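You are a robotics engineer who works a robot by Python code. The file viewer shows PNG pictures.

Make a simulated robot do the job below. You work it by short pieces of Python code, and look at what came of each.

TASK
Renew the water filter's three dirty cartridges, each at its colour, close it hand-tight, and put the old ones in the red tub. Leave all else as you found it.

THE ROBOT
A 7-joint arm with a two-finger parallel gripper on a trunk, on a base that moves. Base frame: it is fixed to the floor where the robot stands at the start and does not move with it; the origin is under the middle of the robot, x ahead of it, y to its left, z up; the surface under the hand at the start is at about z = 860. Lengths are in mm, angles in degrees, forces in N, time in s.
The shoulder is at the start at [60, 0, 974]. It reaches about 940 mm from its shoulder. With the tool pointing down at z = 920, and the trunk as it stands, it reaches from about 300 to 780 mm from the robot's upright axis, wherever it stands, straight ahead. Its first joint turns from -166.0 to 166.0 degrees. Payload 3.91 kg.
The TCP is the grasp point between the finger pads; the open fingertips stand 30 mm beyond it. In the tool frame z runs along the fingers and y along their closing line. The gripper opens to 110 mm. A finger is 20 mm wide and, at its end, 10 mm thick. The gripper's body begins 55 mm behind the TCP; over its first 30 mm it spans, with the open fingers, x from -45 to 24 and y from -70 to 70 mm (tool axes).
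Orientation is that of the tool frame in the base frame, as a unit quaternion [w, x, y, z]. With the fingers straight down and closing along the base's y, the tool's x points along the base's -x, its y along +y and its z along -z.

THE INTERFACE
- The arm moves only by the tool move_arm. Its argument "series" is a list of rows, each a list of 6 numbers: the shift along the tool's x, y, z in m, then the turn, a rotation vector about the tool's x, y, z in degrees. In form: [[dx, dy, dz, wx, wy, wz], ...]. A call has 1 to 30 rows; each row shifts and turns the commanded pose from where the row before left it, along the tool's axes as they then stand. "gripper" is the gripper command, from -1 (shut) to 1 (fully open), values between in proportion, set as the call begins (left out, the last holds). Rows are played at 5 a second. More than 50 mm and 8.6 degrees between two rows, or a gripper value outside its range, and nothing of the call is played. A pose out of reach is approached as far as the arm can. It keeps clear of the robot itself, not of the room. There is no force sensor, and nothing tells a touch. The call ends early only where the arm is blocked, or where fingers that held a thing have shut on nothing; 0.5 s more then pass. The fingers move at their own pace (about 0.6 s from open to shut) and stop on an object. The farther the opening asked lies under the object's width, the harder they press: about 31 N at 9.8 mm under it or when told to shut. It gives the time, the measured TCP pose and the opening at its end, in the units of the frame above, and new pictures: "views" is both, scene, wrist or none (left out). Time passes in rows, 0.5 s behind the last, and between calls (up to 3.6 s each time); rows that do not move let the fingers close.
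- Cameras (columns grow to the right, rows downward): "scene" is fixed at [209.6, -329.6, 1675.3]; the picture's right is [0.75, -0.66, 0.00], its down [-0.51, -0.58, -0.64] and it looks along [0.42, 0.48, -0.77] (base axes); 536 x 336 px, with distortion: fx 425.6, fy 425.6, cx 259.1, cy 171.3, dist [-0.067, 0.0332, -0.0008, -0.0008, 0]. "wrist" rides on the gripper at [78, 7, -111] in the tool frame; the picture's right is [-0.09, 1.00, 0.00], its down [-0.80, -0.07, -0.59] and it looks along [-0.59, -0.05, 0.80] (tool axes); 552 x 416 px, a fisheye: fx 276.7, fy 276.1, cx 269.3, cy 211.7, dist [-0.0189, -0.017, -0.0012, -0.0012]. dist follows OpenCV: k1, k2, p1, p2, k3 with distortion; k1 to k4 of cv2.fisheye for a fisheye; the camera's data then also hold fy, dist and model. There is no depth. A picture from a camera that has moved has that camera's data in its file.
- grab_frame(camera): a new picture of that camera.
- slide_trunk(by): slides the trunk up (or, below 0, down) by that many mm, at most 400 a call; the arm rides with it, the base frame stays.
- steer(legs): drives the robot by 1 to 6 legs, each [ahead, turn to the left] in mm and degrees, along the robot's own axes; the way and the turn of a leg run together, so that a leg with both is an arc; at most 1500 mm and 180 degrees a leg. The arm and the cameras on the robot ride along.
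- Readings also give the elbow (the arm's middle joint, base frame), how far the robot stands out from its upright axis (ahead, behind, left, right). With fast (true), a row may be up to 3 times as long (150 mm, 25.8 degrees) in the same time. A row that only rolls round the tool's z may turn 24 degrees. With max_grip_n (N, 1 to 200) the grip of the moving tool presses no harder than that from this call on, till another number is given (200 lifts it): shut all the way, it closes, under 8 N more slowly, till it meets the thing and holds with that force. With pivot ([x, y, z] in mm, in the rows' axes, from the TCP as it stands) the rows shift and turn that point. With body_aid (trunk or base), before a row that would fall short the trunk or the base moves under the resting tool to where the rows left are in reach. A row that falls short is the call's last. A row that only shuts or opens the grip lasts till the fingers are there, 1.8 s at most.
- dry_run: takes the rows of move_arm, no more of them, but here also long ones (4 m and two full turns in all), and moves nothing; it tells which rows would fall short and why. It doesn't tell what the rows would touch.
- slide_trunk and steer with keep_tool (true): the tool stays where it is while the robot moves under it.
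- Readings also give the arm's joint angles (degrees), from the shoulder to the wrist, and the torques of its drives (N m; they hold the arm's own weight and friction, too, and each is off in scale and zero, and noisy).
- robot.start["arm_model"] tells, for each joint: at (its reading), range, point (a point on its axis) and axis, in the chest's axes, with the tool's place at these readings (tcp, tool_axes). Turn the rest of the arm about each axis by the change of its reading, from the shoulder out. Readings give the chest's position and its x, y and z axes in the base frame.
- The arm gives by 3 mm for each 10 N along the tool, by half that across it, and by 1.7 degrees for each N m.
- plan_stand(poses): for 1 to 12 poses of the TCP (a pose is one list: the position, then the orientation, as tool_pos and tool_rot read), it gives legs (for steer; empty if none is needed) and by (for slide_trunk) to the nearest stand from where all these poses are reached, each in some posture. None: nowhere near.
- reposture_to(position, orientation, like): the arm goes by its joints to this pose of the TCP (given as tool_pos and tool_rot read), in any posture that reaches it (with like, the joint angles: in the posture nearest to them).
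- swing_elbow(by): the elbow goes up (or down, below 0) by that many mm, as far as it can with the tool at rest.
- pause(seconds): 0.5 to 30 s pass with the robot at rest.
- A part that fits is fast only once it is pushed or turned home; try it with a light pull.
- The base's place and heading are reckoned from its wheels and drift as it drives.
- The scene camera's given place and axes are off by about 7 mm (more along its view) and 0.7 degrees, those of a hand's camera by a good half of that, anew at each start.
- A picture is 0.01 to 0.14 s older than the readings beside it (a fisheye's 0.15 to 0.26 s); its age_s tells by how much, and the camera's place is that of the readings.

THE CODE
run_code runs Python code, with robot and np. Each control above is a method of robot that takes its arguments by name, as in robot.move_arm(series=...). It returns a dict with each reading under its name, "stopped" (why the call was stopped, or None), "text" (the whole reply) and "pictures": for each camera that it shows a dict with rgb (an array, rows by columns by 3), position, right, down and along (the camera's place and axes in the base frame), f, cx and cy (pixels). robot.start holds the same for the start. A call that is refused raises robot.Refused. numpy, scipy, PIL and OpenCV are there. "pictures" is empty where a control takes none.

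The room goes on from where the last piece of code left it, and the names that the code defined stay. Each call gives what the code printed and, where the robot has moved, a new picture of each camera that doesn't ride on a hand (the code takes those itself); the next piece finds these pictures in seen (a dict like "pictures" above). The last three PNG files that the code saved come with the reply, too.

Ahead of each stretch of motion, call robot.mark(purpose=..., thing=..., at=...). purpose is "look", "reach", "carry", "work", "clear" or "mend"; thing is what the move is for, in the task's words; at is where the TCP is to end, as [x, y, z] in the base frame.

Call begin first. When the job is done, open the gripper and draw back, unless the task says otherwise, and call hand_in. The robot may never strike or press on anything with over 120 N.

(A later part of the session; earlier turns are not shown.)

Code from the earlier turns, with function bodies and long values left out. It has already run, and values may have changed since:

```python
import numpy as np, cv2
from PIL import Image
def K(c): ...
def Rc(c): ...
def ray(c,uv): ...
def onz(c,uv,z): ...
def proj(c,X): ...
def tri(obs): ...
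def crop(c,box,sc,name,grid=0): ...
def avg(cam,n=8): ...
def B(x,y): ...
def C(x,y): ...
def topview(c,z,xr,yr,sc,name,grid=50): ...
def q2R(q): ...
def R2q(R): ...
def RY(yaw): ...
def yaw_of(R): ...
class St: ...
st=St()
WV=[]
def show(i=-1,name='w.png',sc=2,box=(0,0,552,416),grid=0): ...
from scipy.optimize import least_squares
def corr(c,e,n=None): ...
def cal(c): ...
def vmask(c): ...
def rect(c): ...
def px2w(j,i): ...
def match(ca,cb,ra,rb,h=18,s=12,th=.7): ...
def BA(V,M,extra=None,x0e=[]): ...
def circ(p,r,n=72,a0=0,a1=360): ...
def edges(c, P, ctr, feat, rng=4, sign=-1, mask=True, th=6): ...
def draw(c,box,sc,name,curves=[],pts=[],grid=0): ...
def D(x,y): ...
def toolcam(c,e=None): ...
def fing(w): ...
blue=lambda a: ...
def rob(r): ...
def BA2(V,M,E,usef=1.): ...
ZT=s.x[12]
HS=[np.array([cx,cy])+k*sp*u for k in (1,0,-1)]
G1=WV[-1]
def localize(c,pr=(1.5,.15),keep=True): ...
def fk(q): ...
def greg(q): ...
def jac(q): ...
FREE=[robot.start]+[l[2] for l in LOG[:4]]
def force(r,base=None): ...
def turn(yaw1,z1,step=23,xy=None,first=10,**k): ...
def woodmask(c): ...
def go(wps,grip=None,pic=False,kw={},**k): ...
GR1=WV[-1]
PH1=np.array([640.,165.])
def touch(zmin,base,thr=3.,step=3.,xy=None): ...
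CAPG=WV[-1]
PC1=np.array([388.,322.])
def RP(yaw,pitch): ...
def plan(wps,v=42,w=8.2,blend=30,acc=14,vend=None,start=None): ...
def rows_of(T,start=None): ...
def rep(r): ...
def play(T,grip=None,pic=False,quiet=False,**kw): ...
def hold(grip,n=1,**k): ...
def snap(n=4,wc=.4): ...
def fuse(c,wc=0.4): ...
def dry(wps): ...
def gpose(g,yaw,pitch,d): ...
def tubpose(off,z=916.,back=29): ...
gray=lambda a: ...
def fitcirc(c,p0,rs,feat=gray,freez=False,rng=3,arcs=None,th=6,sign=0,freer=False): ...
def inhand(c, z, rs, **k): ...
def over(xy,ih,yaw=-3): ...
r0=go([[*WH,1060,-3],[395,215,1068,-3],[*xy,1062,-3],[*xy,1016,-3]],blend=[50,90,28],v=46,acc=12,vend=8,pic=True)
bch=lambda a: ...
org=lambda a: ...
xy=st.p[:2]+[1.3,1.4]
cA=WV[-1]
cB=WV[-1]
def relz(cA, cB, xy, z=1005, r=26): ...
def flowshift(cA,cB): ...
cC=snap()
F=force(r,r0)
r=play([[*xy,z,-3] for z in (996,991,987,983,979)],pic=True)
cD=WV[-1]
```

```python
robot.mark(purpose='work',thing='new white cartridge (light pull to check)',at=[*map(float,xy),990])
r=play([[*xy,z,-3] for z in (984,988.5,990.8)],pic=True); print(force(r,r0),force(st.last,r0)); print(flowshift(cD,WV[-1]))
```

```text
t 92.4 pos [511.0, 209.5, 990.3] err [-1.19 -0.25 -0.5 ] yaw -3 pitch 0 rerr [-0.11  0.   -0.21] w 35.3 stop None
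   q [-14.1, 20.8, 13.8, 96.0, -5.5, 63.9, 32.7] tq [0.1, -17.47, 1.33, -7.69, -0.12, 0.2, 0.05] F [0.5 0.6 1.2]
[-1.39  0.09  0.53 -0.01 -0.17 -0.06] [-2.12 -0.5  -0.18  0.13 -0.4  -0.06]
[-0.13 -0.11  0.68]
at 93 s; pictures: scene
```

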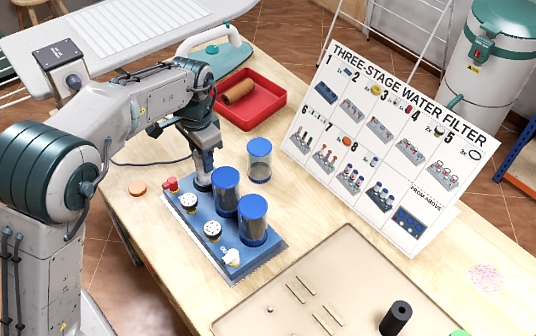

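```python
robot.mark(purpose='carry',thing='new white cartridge',at=[*map(float,xy),988])
play([[*xy,987,-3]])
robot.mark(purpose='clear',thing='new white cartridge',at=[*map(float,xy),1040])
hold(56,pic=True); cE=WV[-1]
pc,_=fitcirc(cE,[*HS[0],993],[18,6],freez=True,rng=4)
robot.mark(purpose='reach',thing='orange cap',at=[388,322,891.5])
r=go([[*xy,1050,-3],[*PC1,1030,-3],[*PC1,925,-3]],blend=[22,60],vend=9,pic=True); FREE.append(r)
p0=onz(cal(WV[-1]),(271,160),870.5)
p,Es=fitcirc(WV[-1],[387.5,323,871.5],[21],org,arcs=[(-95,95)],sign=-1,freez=True,rng=5)
draw(WV[-1],(210,90,330,210),8,'a.png',[circ(p,21)],Es); print(WV[-1]['fp'])
```

```text
t 93.4 pos [510.8, 209.5, 987.2] err [-1.39 -0.25  0.2 ] yaw -3 pitch 0 rerr [-0.11  0.   -0.21] w 35.3 stop None
   q [-14.2, 20.9, 13.8, 96.2, -5.5, 63.6, 32.7] tq [0.29, -16.24, 1.19, -6.49, -0.08, 0.04, 0.04] F [-0.7 -0.3 -2.3]
t 94.2 pos [512.2, 209.8, 987.8] err [0.01 0.05 0.8 ] yaw -3 pitch 0 rerr [-0.11  0.   -0.21] w 56.0 stop None
   q [-14.2, 21.0, 13.8, 96.3, -5.5, 63.4, 32.7] tq [-0.02, -16.65, 1.24, -7.53, -0.19, 0.05, 0.08] F [ 1.8  1.4 -0.3]
fit [512.92 209.16 993.01] dr 0.00 n [34, 48] rms 0.12
t 96.8 pos [385.1, 321.8, 924.7] err [-2.9 -0.2 -0.3] yaw -3 pitch 0 rerr [ 0.    0.   -0.09] w 56.0 stop None
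   q [-29.4, 20.4, 18.5, 109.3, -8.2, 51.6, 55.1] tq [0.24, -16.47, 1.39, -6.66, -0.18, 0.05, 0.07] F [-0.5 -0.4  0.6]
fit [388.1  324.24 870.54] dr 0.00 n [48] rms 0.10
[386.51 322.27 924.98]
at 97 s; pictures: scene, a.png
```

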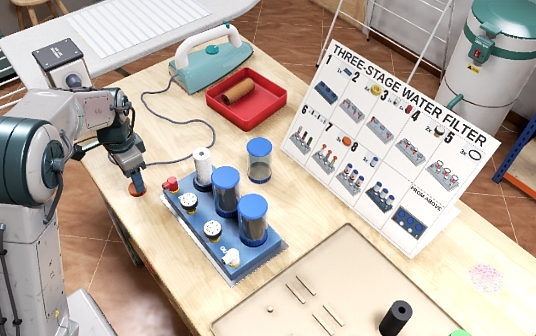

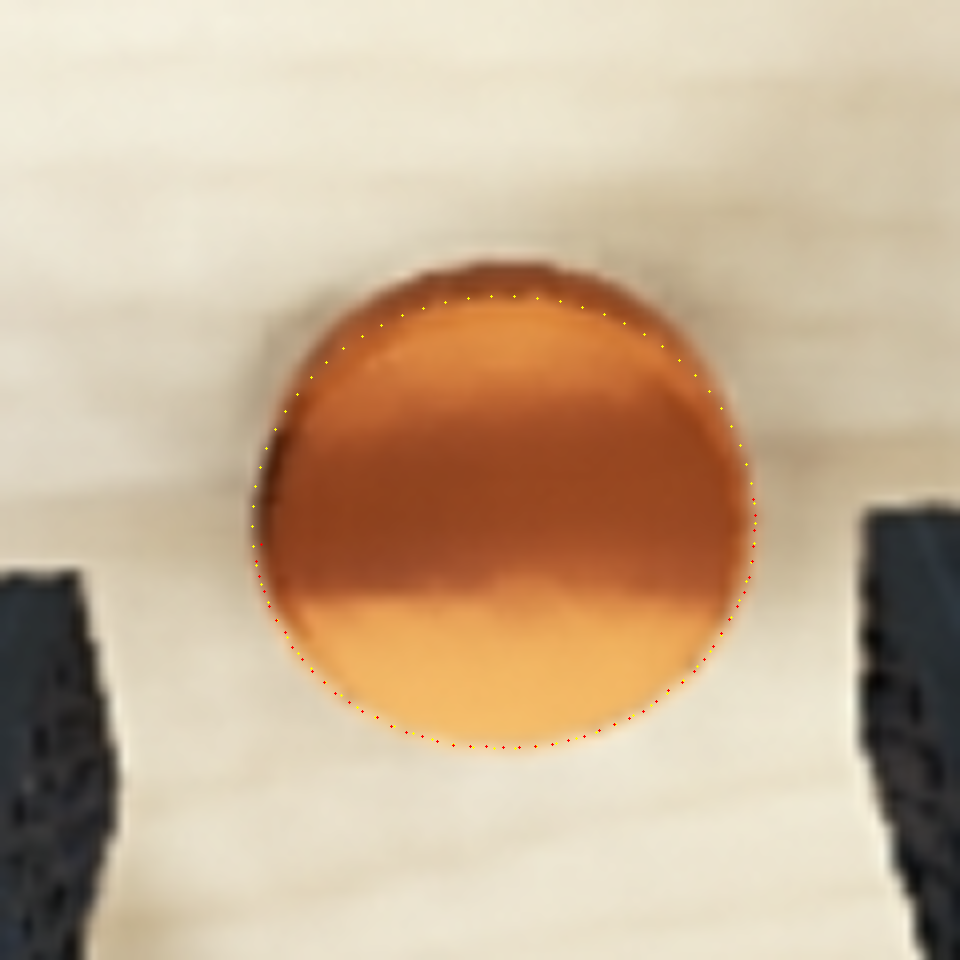

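```python
def rimfit(c,k,z=910.7):
    a=c['cyaw']+3
    return fitcirc(c,[*HS[k],z],[25*(1-(z-908)/230)+.08],bch,arcs=[(80+a,280+a)],sign=-1,rng=3)[0]
rimE=rimfit(cE,0); print('cartridge top - rim',pc-rimE)
gxy=st.p[:2]+(p[:2]-WV[-1]['fp'][:2])
go([[*gxy,891.8,-3]],acc=8)
hold(0,pic=True)
ih,Es=inhand(WV[-1],20.7,[21],feat=org,arcs=[(100,260)],sign=-1,rng=4)
xy=over(pc[:2]+[.3,.2],ih)
robot.mark(purpose='carry',thing='orange cap onto the white cartridge',at=[*map(float,xy),1017])
r0=go([[*gxy,1050,-3],[*xy,1058,-3],[*xy,1030,-3]],blend=[70,20],acc=12,vend=7,pic=True); c=WV[-1]
rim=rimfit(c,0); pcap,Es=fitcirc(c,[*HS[0],c['fp'][2]-20.7],[21],org,arcs=[(-80,80)],sign=-1,rng=4)
dxy=(rim+pc-rimE-pcap)[:2]; print('correction',dxy)
draw(c,(210,75,330,225),7,'a.png',[circ(rim,24.8),circ(pcap,21)],Es)
```

```text
fit [512.74 209.41 910.7 ] dr 0.00 n [48] rms 0.12
cartridge top - rim [ 0.18 -0.25 82.31]
t 98.3 pos [387.0, 324.5, 890.0] err [-2.59  0.53 -1.8 ] yaw -3 pitch 0 rerr [-0.11  0.   -0.21] w 56.0 stop None
   q [-30.3, 23.6, 17.7, 110.9, -9.7, 46.9, 56.4] tq [0.02, -17.3, 1.4, -6.32, -0.2, 0.09, 0.08] F [-0.6 -0.1  0.4]
t 99.3 pos [387.4, 324.5, 890.1] err [-2.19  0.53 -1.7 ] yaw -3 pitch 0 rerr [-0.11  0.   -0.21] w 42.3 stop None
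   q [-30.3, 23.7, 17.7, 110.8, -9.7, 47.0, 56.4] tq [0.2, -16.41, 1.73, -6.3, -0.1, 0.11, 0.05] F [ 0.6  1.1 -0.9]
fit [-0.03  0.25 20.7 ] dr 0.00 n [47] rms 0.19
t 102.0 pos [512.5, 208.6, 1029.8] err [-0.67 -0.51 -0.2 ] yaw -3 pitch 0 rerr [-0.11  0.   -0.21] w 42.3 stop None
   q [-15.0, 19.0, 12.7, 91.8, -4.4, 69.7, 31.7] tq [-0.15, -17.33, 1.11, -7.64, -0.17, 0.1, 0.1] F [-0.8  0.4  0.4]
fit [512.87 209.01 910.7 ] dr 0.00 n [48] rms 0.13
fit [ 512.64  209.26 1009.48] dr 0.00 n [47] rms 0.16
correction [ 0.41 -0.5 ]
at 103 s; pictures: scene, a.png
```

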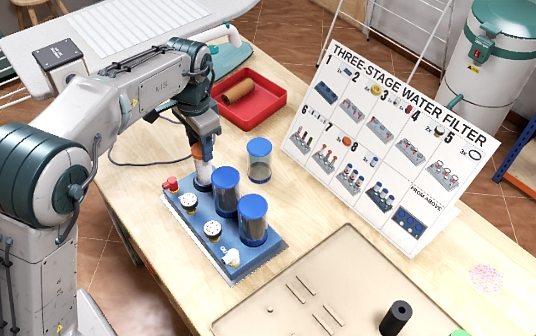

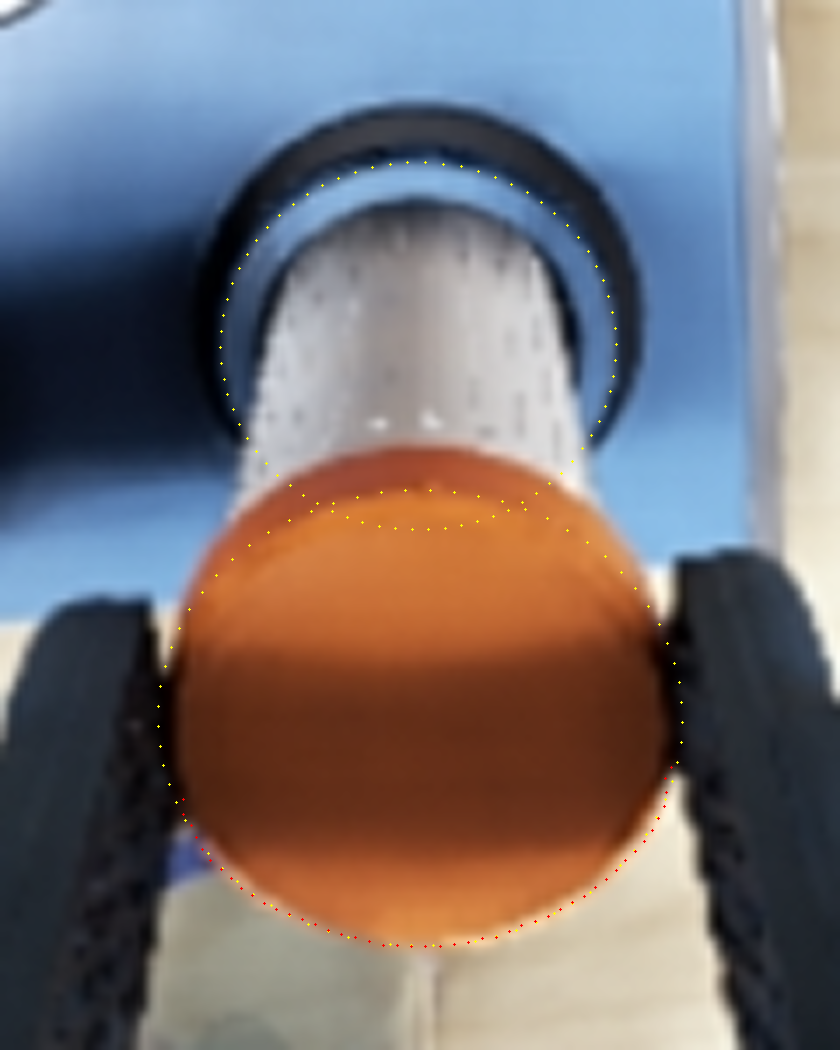

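```python
xy=st.p[:2]+dxy
robot.mark(purpose='work',thing='orange cap (press on)',at=[*map(float,xy),1016])
r=play([[*xy,z,-3] for z in (1028,1024,1020.5)]); F=force(r,r0); print(F)
assert F[2]>-3.5
r=play([[*xy,z,-3] for z in (1016.5,1012.5)],pic=True); print(force(r,r0)); c=WV[-1]
# compare with the picture of the first grip on the seated cap
for k in (CAPG,c):
    ih,_=inhand(k,20.7,[21],feat=org,arcs=[(100,260)],sign=-1,rng=4,freez=True); rimfit(k,0); print(k['fp'])
print(flowshift(CAPG,c))
Image.fromarray(np.hstack([crop(k,(210,75,330,225),6,None,10) for k in (CAPG,c)])).save('a.png')
```

```text
t 103.4 pos [511.5, 209.5, 1021.1] err [-2.08  0.89  0.6 ] yaw -3 pitch 0 rerr [-0.11  0.   -0.21] w 42.3 stop None
   q [-15.0, 19.3, 12.6, 93.0, -4.5, 68.2, 31.8] tq [0.08, -16.24, 1.15, -7.93, -0.22, 0.04, 0.06] F [2.9 1.8 0. ]
[ 3.65  1.38 -0.39 -0.28  0.68  0.04]
t 104.0 pos [511.8, 210.2, 1018.7] err [-1.78  1.59  6.2 ] yaw -3 pitch 0 rerr [-0.   -0.11 -0.21] w 42.3 stop None
   q [-15.1, 19.5, 12.6, 93.2, -4.6, 67.7, 31.9] tq [1.11, -10.15, 0.24, -4.01, -0.25, -0.02, 0.0] F [  4.4   0.3 -12.1]
[  5.11  -0.09 -12.5    0.05   0.92   0.1 ]
fit [ 1.99  0.35 15.82] dr 0.00 n [45] rms 0.16
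fit [512.84 210.24 910.7 ] dr 0.00 n [48] rms 0.14
[ 511.57  208.63 1015.43]
fit [ 1.32  0.17 18.8 ] dr 0.00 n [47] rms 0.18
fit [512.57 209.47 910.7 ] dr 0.00 n [48] rms 0.15
[ 512.31  209.37 1016.03]
[0.55 1.49 1.95]
at 105 s; pictures: scene, a.png
```

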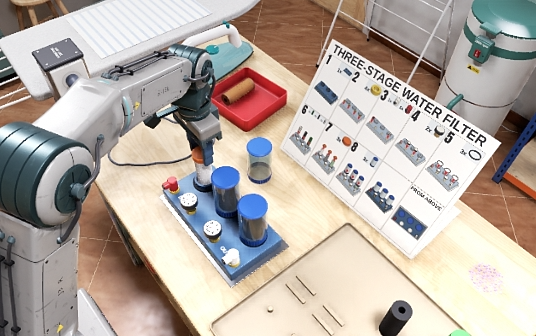

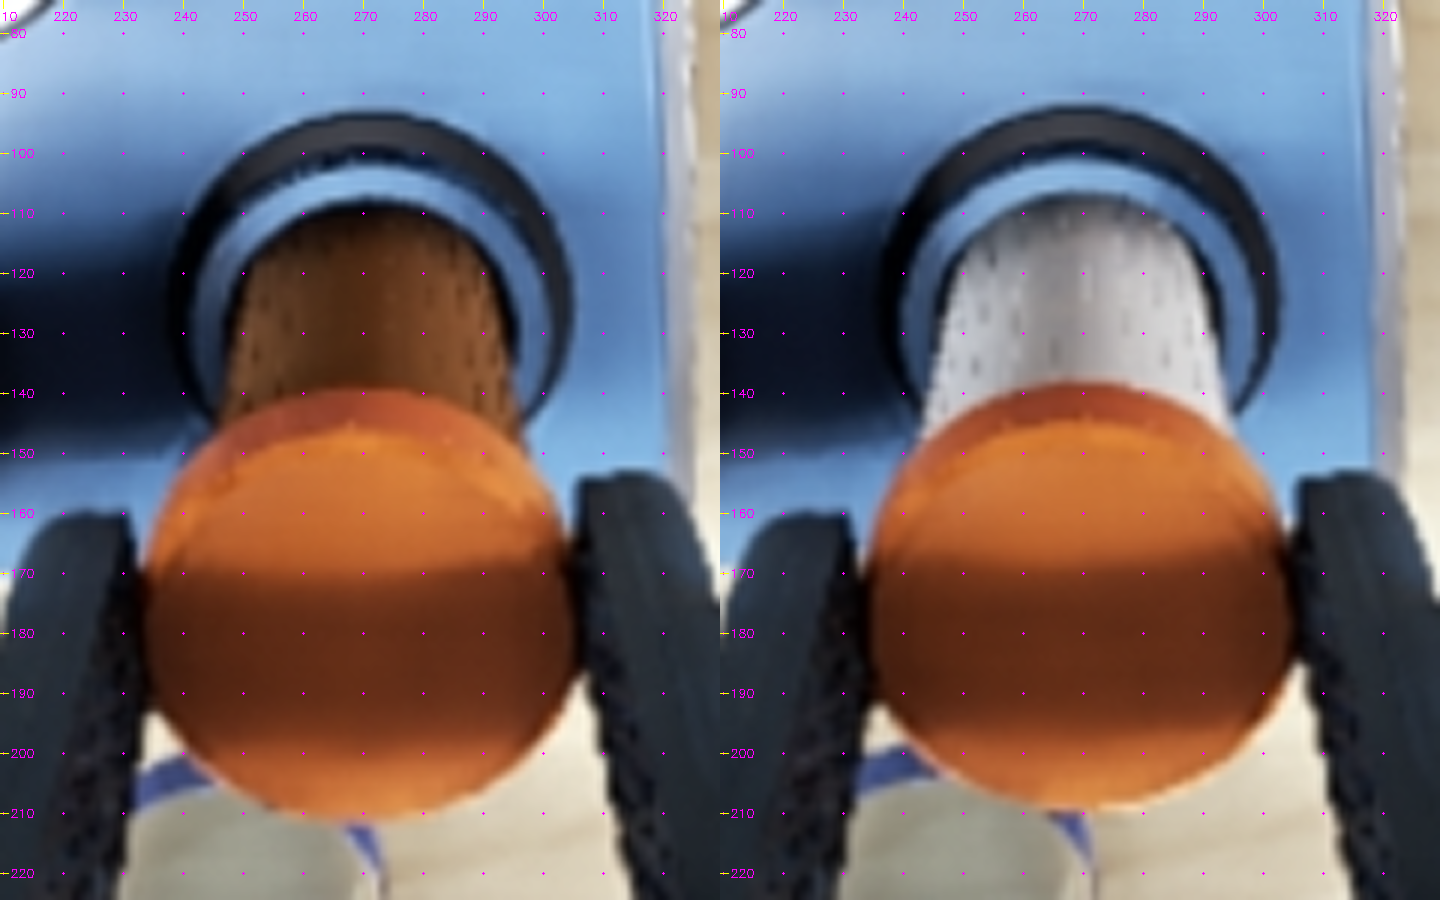

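```python
def lim(k,y0,y1):
    ys=np.linspace(y0,y1,20)
    return robot.dry_run(series=rows_of([[*HS[k],1060,0],[*HS[k],1060,y0/2],[*HS[k],1060,y0],[*HS[k],995,y0]]+[[*HS[k],990,y] for y in ys[1:]]))['text'][:230]
for k,a,b in [(0,215,-150),(0,225,-160),(0,240,-175),(1,205,-165),(1,215,-175),(2,195,-175),(2,205,-185)]: print(k,a,b,lim(k,a,b))
dry([[*xy,1060,50],[*PH1,1040,120],[*PH1,1040,200],[*PH1,947,200],[*PH1,1135,200],[*HS[0],1135,215],[*HS[0],998,215]])
```

```text
0 215 -150 every row is in reach
0 225 -160 every row is in reach
0 240 -175 every row is in reach
1 205 -165 every row is in reach
1 215 -175 every row is in reach
2 195 -175 every row is in reach
2 205 -185 every row is in reach
every row is in reach
at 105 s; pictures: scene
```

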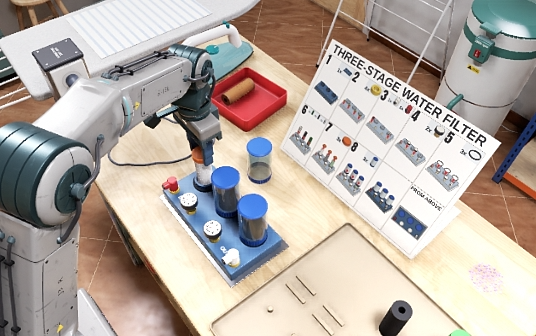

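```python
robot.mark(purpose='clear',thing='orange cap',at=[*map(float,xy),1055])
play([[*xy,1017,-3]],grip=74)
robot.mark(purpose='reach',thing='first filter housing',at=[639,164,947])
def gof(wps,grip=None,pic=False,w=17,**k):
    T=plan(wps,w=w,**k)
    try: return play(T,grip,pic)
    except robot.Refused as e:
        print('refused:',str(e)[:160]); return play(T,grip,pic,fast=True)
r=gof([[*xy,1070,-3],[*PH1,1065,150],[*PH1,1012,200]],blend=[25,50],acc=9,vend=9,pic=True); FREE.append(r); c=WV[-1]
p,Es=fitcirc(c,[639,164,960],[29.35],blue,sign=-1,rng=5,freez=True); print(c['fp'])
draw(c,(200,70,340,220),7,'a.png',[circ(p,29.3)],Es)
Sx=avg('scene',4); draw(Sx,(180,135,225,200),14,'b.png',[circ([*HS[0],z],r) for z,r in ((996,20),(982,21),(908,25))])
```

```text
t 105.1 pos [512.8, 209.6, 1015.0] err [-0.78  0.99 -2.  ] yaw -3 pitch 0 rerr [ 0.    0.   -0.21] w 73.9 stop None
   q [-15.1, 19.5, 12.6, 93.5, -4.6, 67.5, 31.9] tq [0.31, -17.18, 1.22, -7.36, -0.15, 0.03, 0.04] F [-0.8 -0.3 -0.3]
refused: row 4 steps farther than a row can; nothing moved
t 109.0 pos [637.5, 164.8, 1011.2] err [-2.5 -0.2 -0.8] yaw 200 pitch 0 rerr [-0.11 -0.02 -0.08] w 73.9 stop None
   q [9.3, 42.8, 47.6, 67.8, -30.6, 81.7, -165.5] tq [0.02, -21.71, 5.12, -7.22, -0.1, 0.18, 0.04] F [3.3 1.8 1.4]
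fit [637.13 164.28 959.57] dr 0.00 n [42] rms 0.22
[ 638.41  164.76 1011.47]
at 109 s; pictures: scene, a.png, b.png
```

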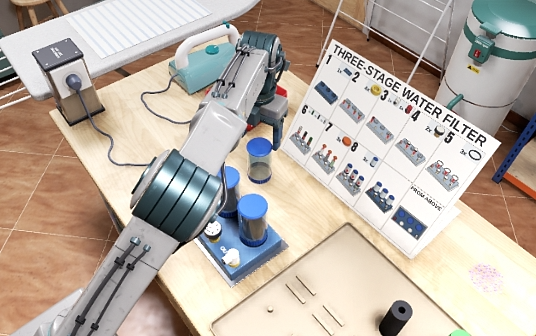

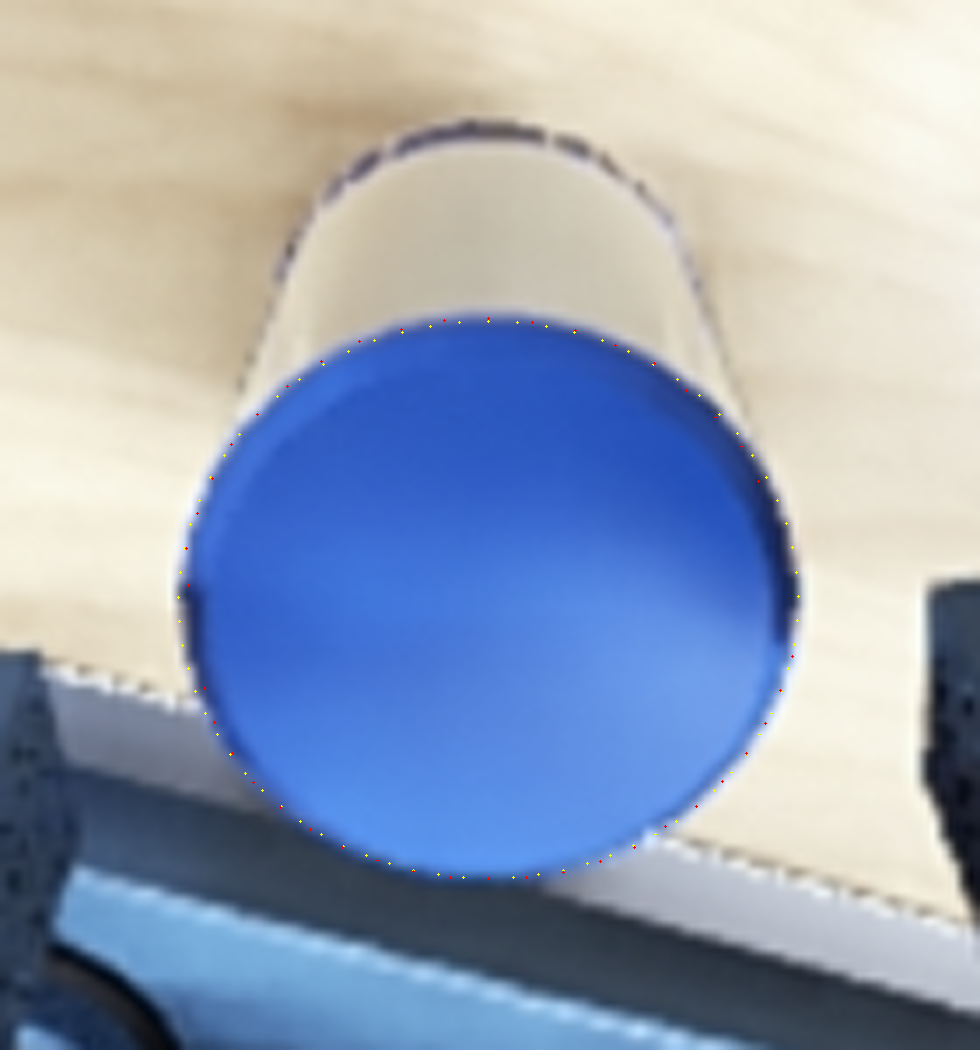

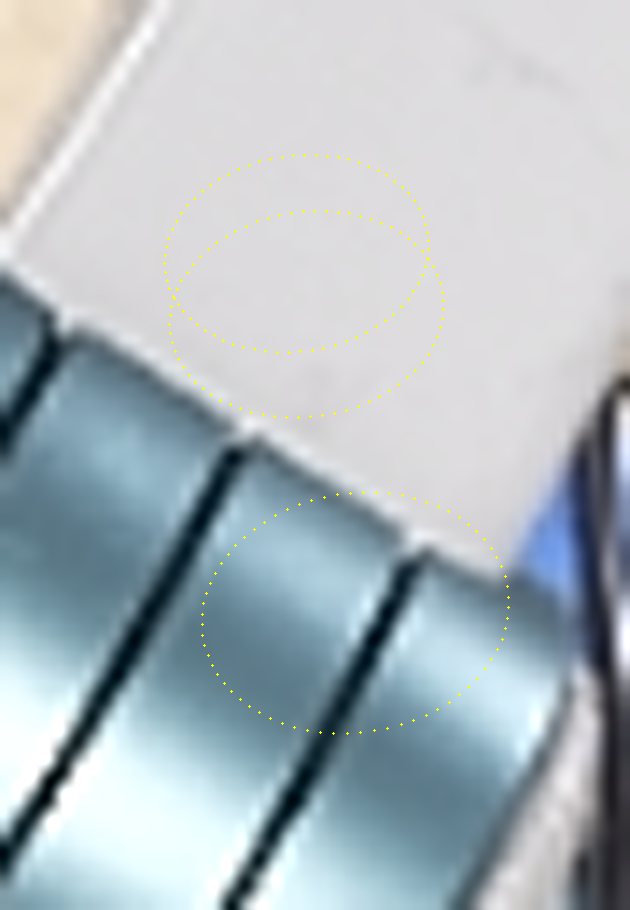

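```python
def gof(wps,grip=None,pic=False,w=17,**k): return play(plan(wps,w=w,**k),grip,pic,fast=True)
print(st.last['elbow'])
gxy=st.p[:2]+(p[:2]-c['fp'][:2])
go([[*gxy,998,200],[*gxy,947.7,200]],blend=8,acc=9,v=28)
hold(0,pic=True)
ihG,_=inhand(GR1,-13.3,[29.35],feat=blue,sign=-1,arcs=[(-80,80)],rng=4)
ih,Es=inhand(WV[-1],-13.3,[29.35],feat=blue,sign=-1,arcs=[(-80,80)],rng=4)
xy=over([512.2,208.9],ih,212)
robot.mark(purpose='carry',thing='first filter housing',at=[*map(float,xy),997])
r0=go([[*gxy,1130,204],[*xy,1130,212],[*xy,1095,212]],blend=[45,22],acc=11,vend=8,pic=True); c=WV[-1]
rim=rimfit(c,0); print(c['fp'])
draw(c,(200,50,340,240),6,'a.png',[circ(rim,24.8),circ([*HS[0],996],21)])
show(-1,'b.png')
```

```text
[339.8, -18.2, 1237.7]
t 110.9 pos [639.4, 165.4, 946.5] err [ 0.68  0.87 -1.2 ] yaw 200 pitch 0 rerr [-0.11 -0.02 -0.19] w 73.9 stop None
   q [10.0, 45.4, 46.0, 74.6, -32.4, 73.3, -163.4] tq [0.44, -22.91, 5.27, -6.44, -0.11, 0.01, 0.1] F [-3.  -1.2  0.4]
t 111.8 pos [638.9, 165.4, 946.2] err [ 0.18  0.87 -1.5 ] yaw 200 pitch 0 rerr [-0.25  0.07 -0.19] w 58.6 stop None
   q [10.0, 45.3, 46.0, 74.7, -32.4, 73.3, -163.3] tq [0.36, -22.23, 5.16, -6.68, -0.16, -0.03, 0.05] F [-0.3 -0.4 -0. ]
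fit [  0.08   0.18 -13.3 ] dr 0.00 n [47] rms 0.17
fit [ -0.58   0.08 -13.3 ] dr 0.00 n [45] rms 0.15
t 114.6 pos [510.0, 208.7, 1092.8] err [-2.65 -0.57 -2.2 ] yaw 212 pitch 0 rerr [-0.19 -0.17  0.05] w 58.6 stop None
   q [14.6, 24.4, 55.8, 84.1, -20.4, 82.2, -170.4] tq [0.29, -15.54, 3.75, -7.8, -0.13, 0.08, 0.05] F [-0.4 -0.4  1.3]
fit [511.81 209.55 910.7 ] dr 0.00 n [46] rms 0.22
[ 511.05  209.27 1094.44]
at 115 s; pictures: scene, a.png, b.png
```

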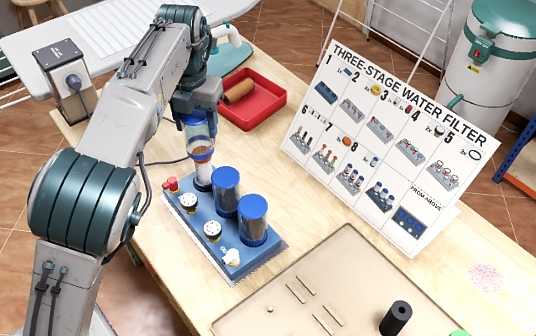

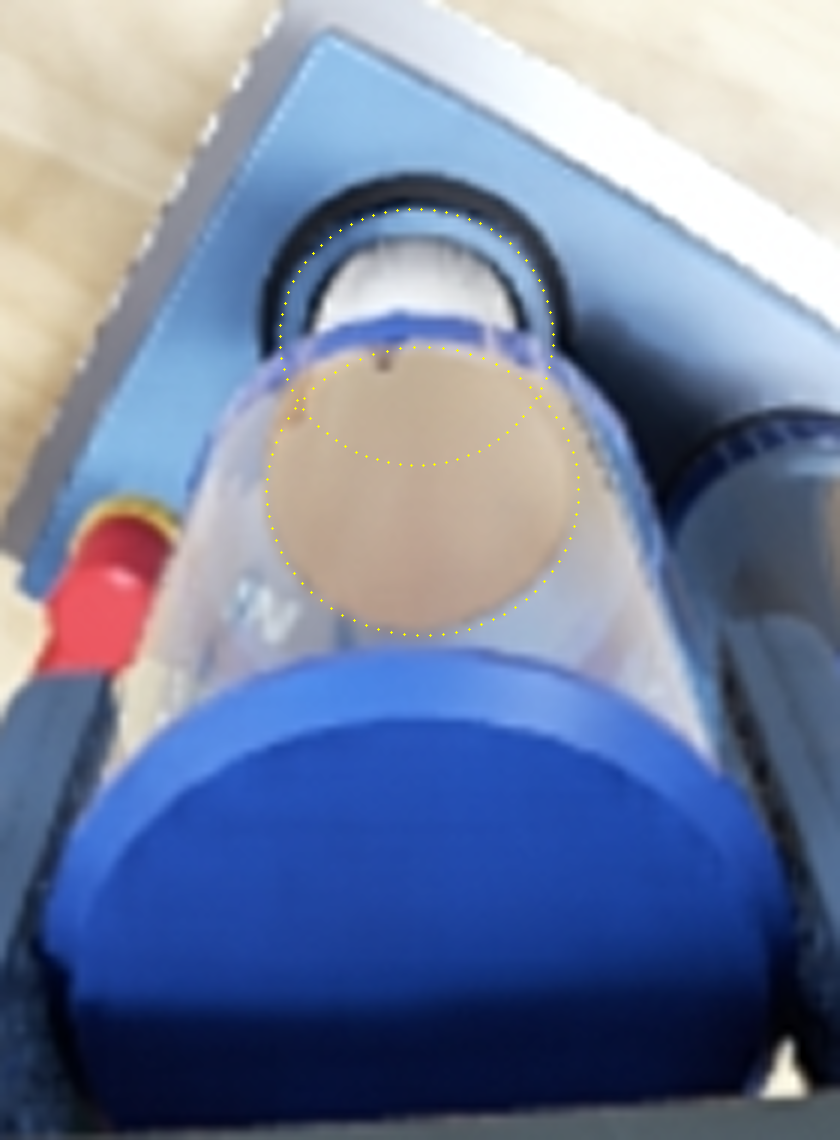

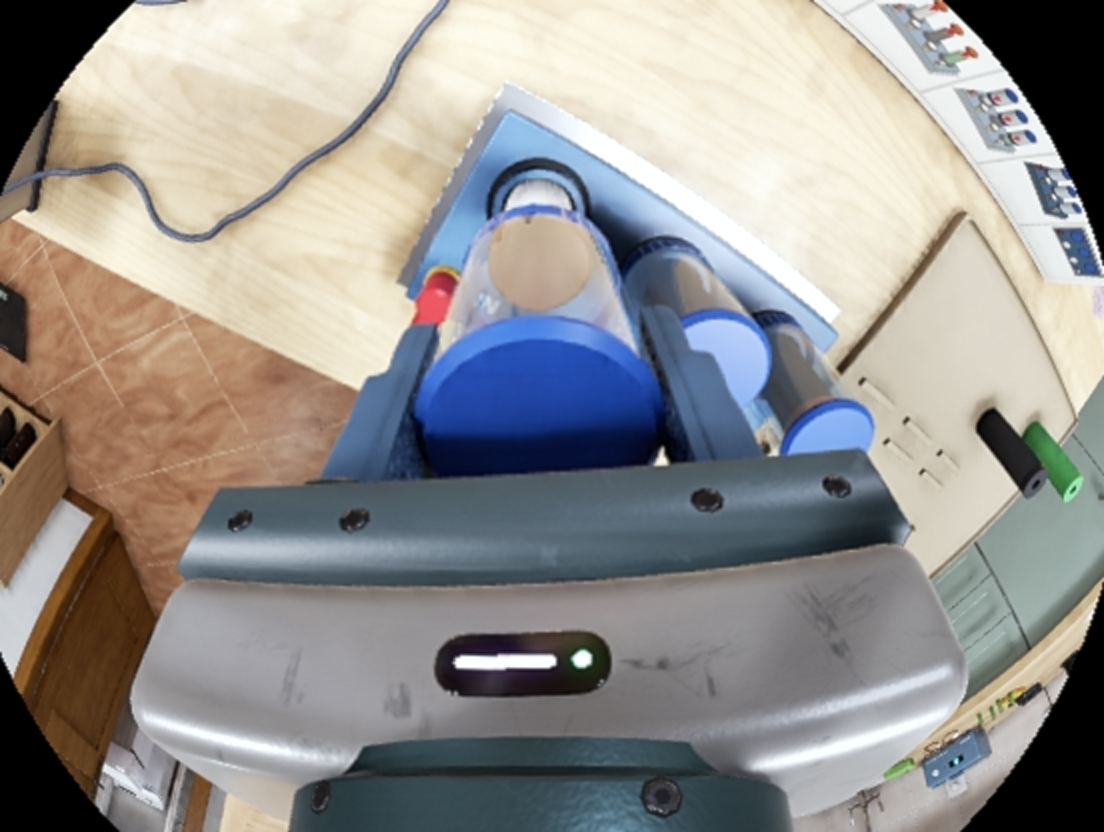

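```python
xy=st.p[:2]+[.4,.3]
r0=go([[*xy,1005,212]],acc=7,v=24,pic=True); c=WV[-1]
def oring(c,k):
    a=c['cyaw']+3
    return fitcirc(c,[*HS[k],897.5],[29.75],bch,arcs=[(125+a,235+a)],sign=1,rng=2.5,th=4)
po,Es=oring(c,0); print(c['fp'])
po2,_=oring(WV[-2],0); po3,_=oring(cE,0); po4,_=oring(GR1,0); print(GR1['fp']+GR1['n'][:3])
hb=c['fp']+c['fR'].apply([ih[0],ih[1],87]); print('housing bottom',hb,'corr',(po-hb)[:2])
draw(c,(225,85,315,150),14,'a.png',[circ(po,29.75),circ(hb,29.3)],Es)
```

```text
t 117.0 pos [512.2, 209.3, 1005.3] err [-0.85 -0.27  0.3 ] yaw 212 pitch 0 rerr [-0.19 -0.17  0.05] w 58.6 stop None
   q [14.0, 28.0, 53.5, 94.6, -23.9, 69.6, -167.2] tq [0.67, -16.49, 4.57, -7.03, -0.08, 0.01, 0.01] F [-2.6 -1.9  0.9]
fit [511.95 209.3  897.5 ] dr 0.00 n [48] rms 0.11
[ 512.49  209.09 1004.84]
fit [511.43 209.39 897.5 ] dr 0.00 n [48] rms 0.14
fit [512.57 209.6  897.5 ] dr 0.00 n [48] rms 0.16
fit [512.38 209.13 897.5 ] dr 0.00 n [48] rms 0.09
[512.24 208.89 995.84]
housing bottom [512.17 208.55 917.84] corr [-0.22  0.75]
at 117 s; pictures: scene, a.png
```

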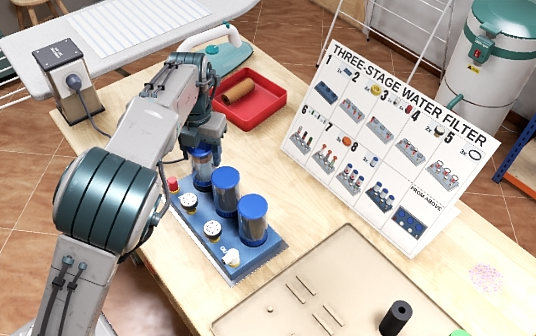

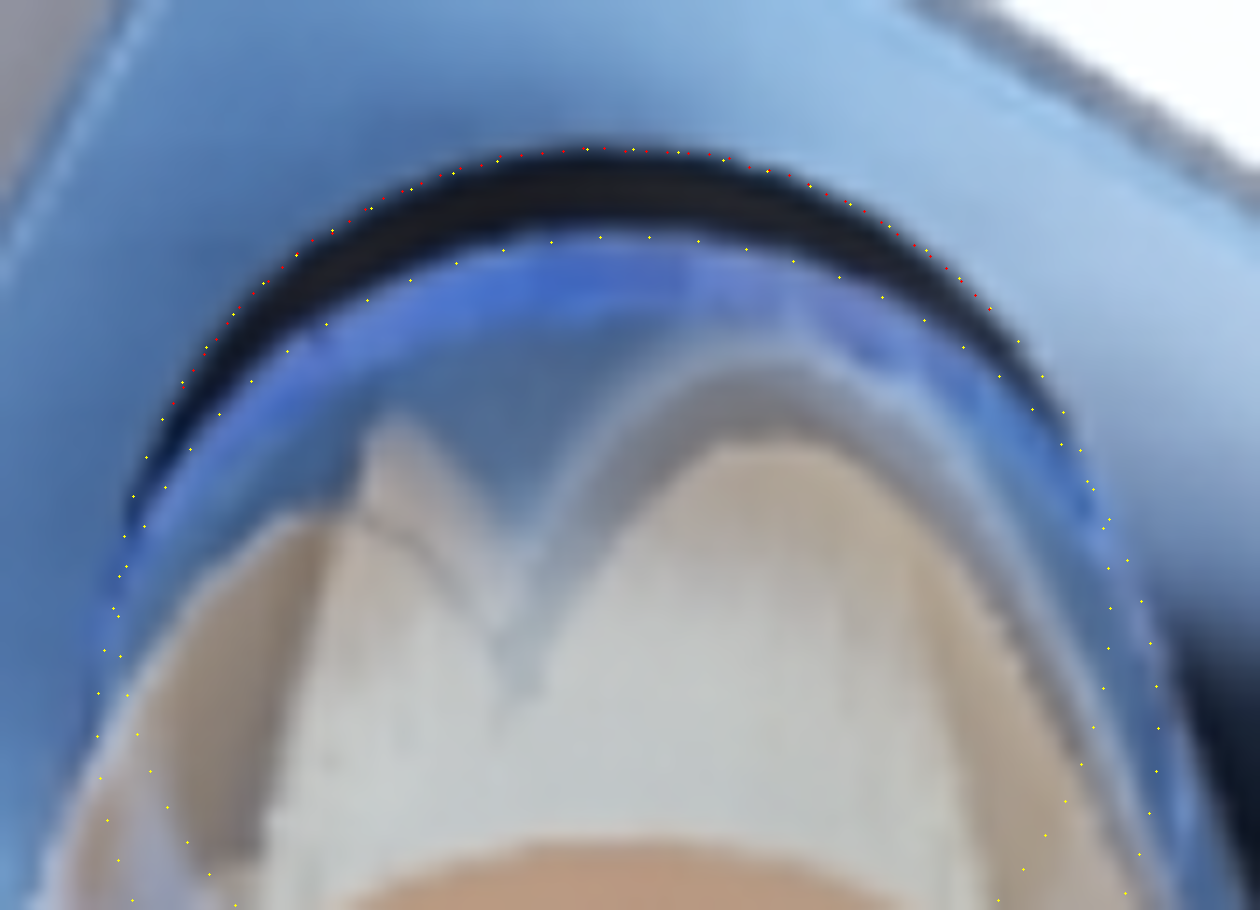

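```python
xy=st.p[:2]+[-.3,.4]
r=play([[*xy,z,212] for z in (1003,1000.5,998)]); F=force(r,r0); print(F)
if F[2]>-3: r,F=touch(990,r0,thr=3.5,step=2.5)
st.last=robot.pause(seconds=.5); cS=snap(); print(flowshift(c,cS), st.last['tool_pos'])
```

```text
t 118.3 pos [512.2, 208.9, 995.8] err [-0.55 -1.07 -2.2 ] yaw 212 pitch 0 rerr [-0.25  0.05 -0.06] w 58.6 stop None
   q [13.8, 28.4, 53.2, 95.5, -24.3, 68.7, -166.7] tq [0.97, -17.48, 4.54, -7.8, -0.29, -0.34, -0.14] F [-2.3 -3.   2.5]
[ 0.29 -1.04  1.5   0.33 -0.32  0.15]
t 118.7 pos [512.2, 208.9, 995.8] err [-0.55 -1.07  0.3 ] yaw 212 pitch 0 rerr [-0.22 -0.06  0.05] w 58.6 stop None
   q [13.8, 28.4, 53.2, 95.5, -24.4, 68.6, -166.7] tq [-1.47, -14.38, 4.48, -6.05, 0.18, 0.04, 0.11] F [ 1.3  4.2 -3.2]
   F [ 3.89  6.13 -4.22 -1.13  0.96 -0.11]
[-0.44  0.58 -7.92] [512.2, 208.9, 995.8]
at 119 s; pictures: scene
```

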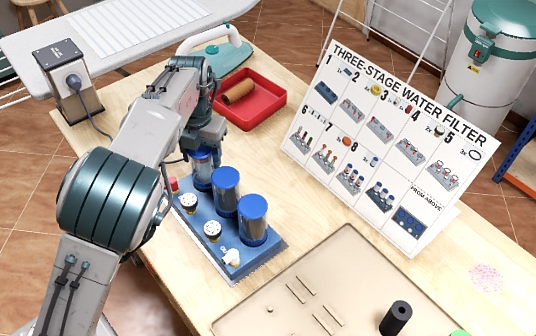

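```python
def turn(yaw1,z1,step=23,xy=None,first=10,last=None,**k):
    L=abs(yaw1-st.yaw); n=1; last=last or first
    while True:
        i=np.arange(n); sp=np.minimum(np.minimum((i+1)*first,(n-i)*last),step)
        if sp.sum()>=L: break
        n+=1
    f=np.cumsum(sp)/sp.sum(); p1=np.r_[st.p[:2] if xy is None else xy,z1]
    T=[np.r_[st.p+(p1-st.p)*t,st.yaw+(yaw1-st.yaw)*t] for t in f]
    try: return play(T,**k)
    except robot.Refused as e:
        print('refused',e); return play(T,fast=True,**k)
robot.mark(purpose='work',thing='first filter housing (screw shut)',at=[*map(float,HS[0]),988])
A1=np.array([512.3,209.2])
r=turn(122,995.0,xy=over(A1,ih,122))
assert abs(r['joint torques'][6])<.35
r=turn(-150,992.3,xy=over(HS[0],ih,-150),pic=True); cT=WV[-1]; localize(cT,pr=(3,1)); localize(cS,pr=(3,1))
Image.fromarray(np.vstack([crop(k,(225,90,315,135),12,None) for k in (cS,cT,G1)])).save('b.png')
```

```text
t 120.8 pos [511.0, 209.1, 996.2] err [-1.67  0.35  1.2 ] yaw 122 pitch 0 rerr [ 0.21  0.14 -0.05] w 58.6 stop None
   q [0.7, 23.0, 33.4, 95.5, -13.5, 65.7, -85.6] tq [0.2, -15.66, 1.83, -5.64, -0.09, 0.62, 0.12] F [-2.5 -1.5 -2.5]
t 123.9 pos [510.9, 210.2, 992.6] err [-1.22  1.21  0.3 ] yaw -150 pitch 0 rerr [-0.36  0.02 -0.23] w 58.6 stop None
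   q [-37.9, 20.9, -16.6, 95.8, 6.3, 64.4, 169.7] tq [0.39, -15.63, -1.24, -6.02, -0.31, 0.56, 0.09] F [ 0.1 -0.9 -2.5]
n 96 tcp [512.32 209.03 994.25] cmd [512.12 208.99 992.3 ] yaw -150.0 rot [ 0.2  -0.18 -0.16]
n 102 tcp [512.18 208.54 997.12] cmd [512.75 209.97 995.5 ] yaw 212.0 rot [ 0.27 -0.23 -0.11]
at 124 s; pictures: scene, b.png
```

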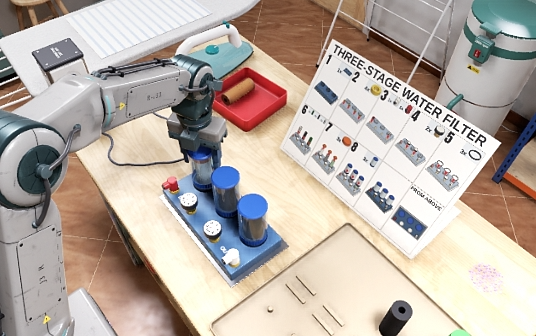

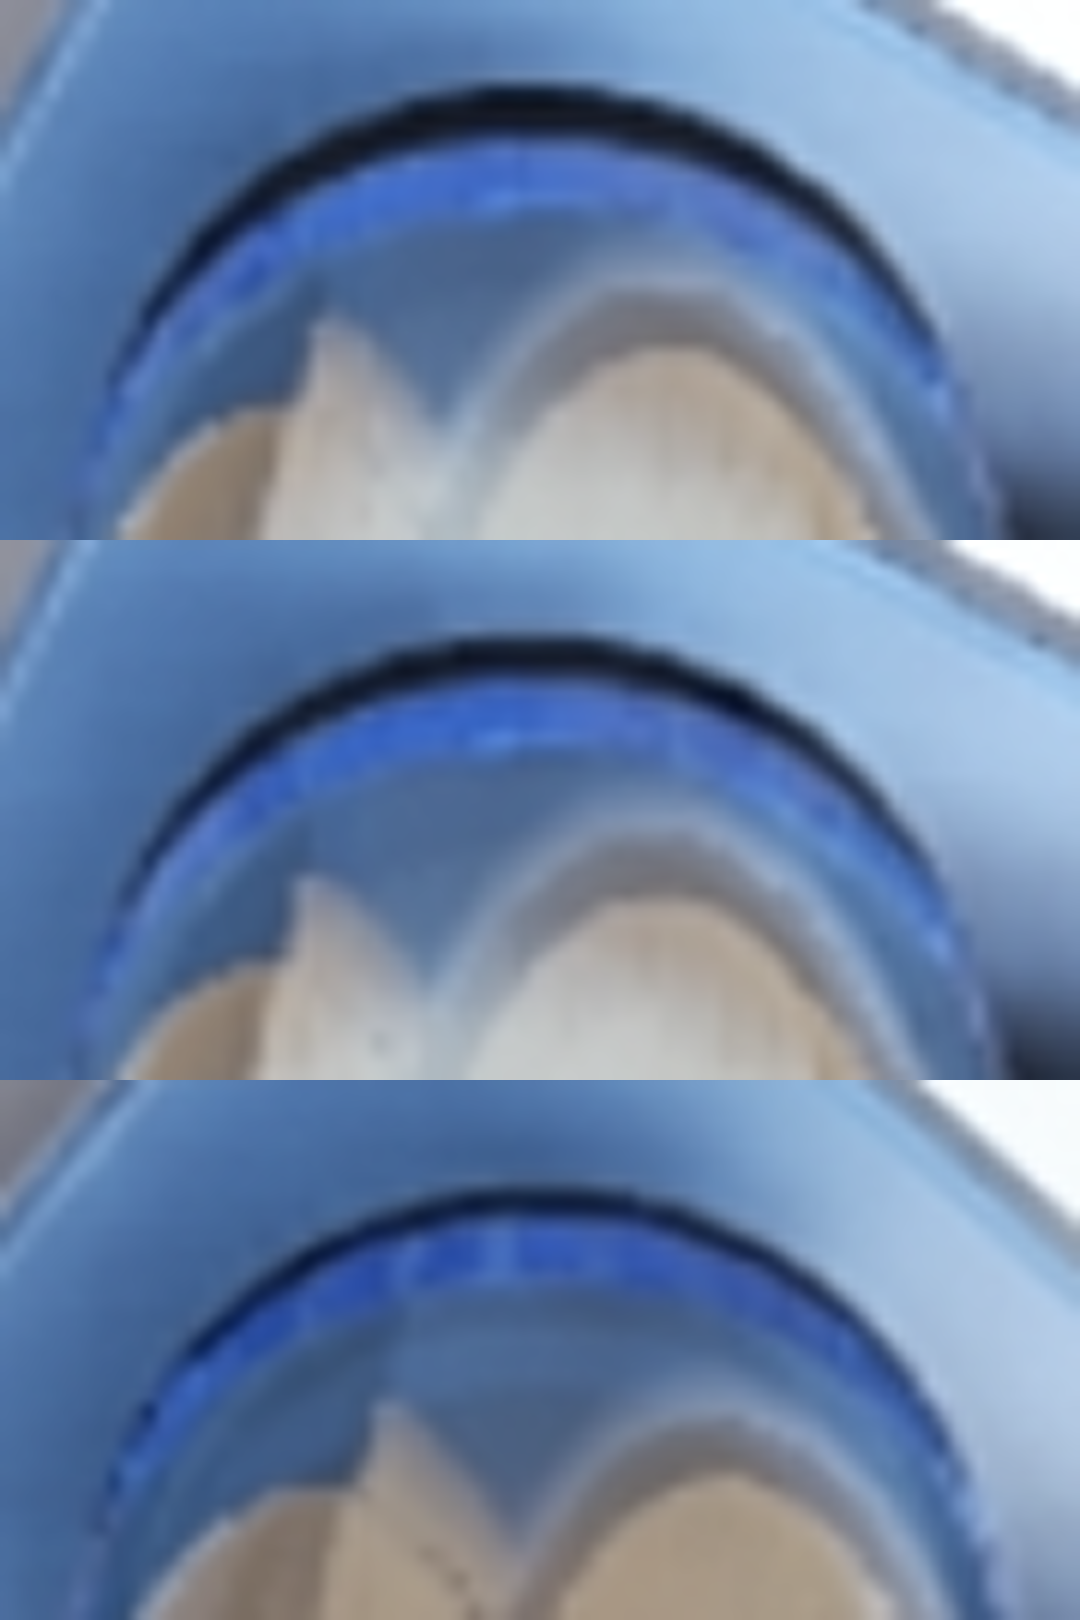

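```python
XB=np.array([512.4,209.4])
hold(72,quiet=True); r=turn(212,994.2,xy=XB,first=12); FREE.append(r); hold(0)
r=turn(-150,990.3,xy=HS[0],first=12)
assert abs(r['joint torques'][6])<.3
hold(72,quiet=True); r=turn(212,991.2,xy=XB,first=12); hold(0,pic=True); cU=WV[-1]
r=turn(-60,988.4,xy=HS[0]+[.3,.2],first=12,last=8,pic=True); localize(WV[-1],pr=(3,1))
Image.fromarray(np.vstack([crop(k,(225,90,315,135),12,None) for k in (cU,WV[-1],WV[7])])).save('b.png')
```

```text
t 128.8 pos [511.3, 209.5, 993.5] err [-1.1  0.1 -0.7] yaw 212 pitch 0 rerr [-0.08 -0.14  0.05] w 72.6 stop None
   q [14.3, 28.5, 53.6, 96.0, -24.7, 68.0, -166.6] tq [0.49, -16.46, 4.45, -6.81, -0.05, 0.02, 0.07] F [-2.6 -1.6  0.6]
t 129.7 pos [510.9, 209.8, 993.6] err [-1.5  0.4 -0.6] yaw 212 pitch 0 rerr [-0.08 -0.14  0.05] w 58.5 stop None
   q [14.3, 28.5, 53.6, 96.1, -24.6, 67.9, -166.6] tq [0.49, -15.84, 3.63, -6.22, -0.24, 0.66, 0.07] F [-0.8 -1.  -0.6]
t 133.5 pos [511.9, 209.2, 991.9] err [0.24 0.56 1.6 ] yaw -150 pitch 0 rerr [ 0.03 -0.11  0.13] w 58.5 stop None
   q [-37.8, 20.8, -16.5, 96.4, 6.3, 63.6, 169.4] tq [0.42, -16.76, -1.29, -6.65, -0.3, 0.73, 0.05] F [-0.2 -1.1  0.1]
t 138.0 pos [510.3, 208.0, 991.8] err [-2.1 -1.4  0.6] yaw 212 pitch 0 rerr [-0.19 -0.17 -0.06] w 72.4 stop None
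   q [14.3, 28.5, 53.5, 96.2, -24.7, 67.9, -166.5] tq [0.16, -15.27, 4.03, -7.37, -0.16, 0.14, 0.1] F [ 3.4  1.9 -0.3]
t 138.9 pos [510.3, 208.4, 991.7] err [-2.1 -1.   0.5] yaw 212 pitch 0 rerr [-0.19 -0.17  0.05] w 58.5 stop None
   q [14.2, 28.5, 53.5, 96.2, -24.7, 67.9, -166.6] tq [0.8, -15.73, 4.18, -7.13, -0.04, -0.05, 0.0] F [ 0.5 -0.8 -0.1]
t 142.1 pos [512.4, 207.3, 990.4] err [ 0.44 -1.54  2.  ] yaw -60 pitch 0 rerr [ 0.1  -0.06 -0.26] w 58.5 stop None
   q [-25.2, 20.2, -0.6, 96.3, 0.3, 63.3, 84.8] tq [-0.07, -17.27, 0.09, -6.16, -0.13, 1.38, 0.09] F [-2.5 -1.   1.1]
n 82 tcp [512.24 208.16 990.19] cmd [511.96 208.84 988.4 ] yaw -60.0 rot [ 0.19  0.01 -0.27]
at 143 s; pictures: scene, b.png
```

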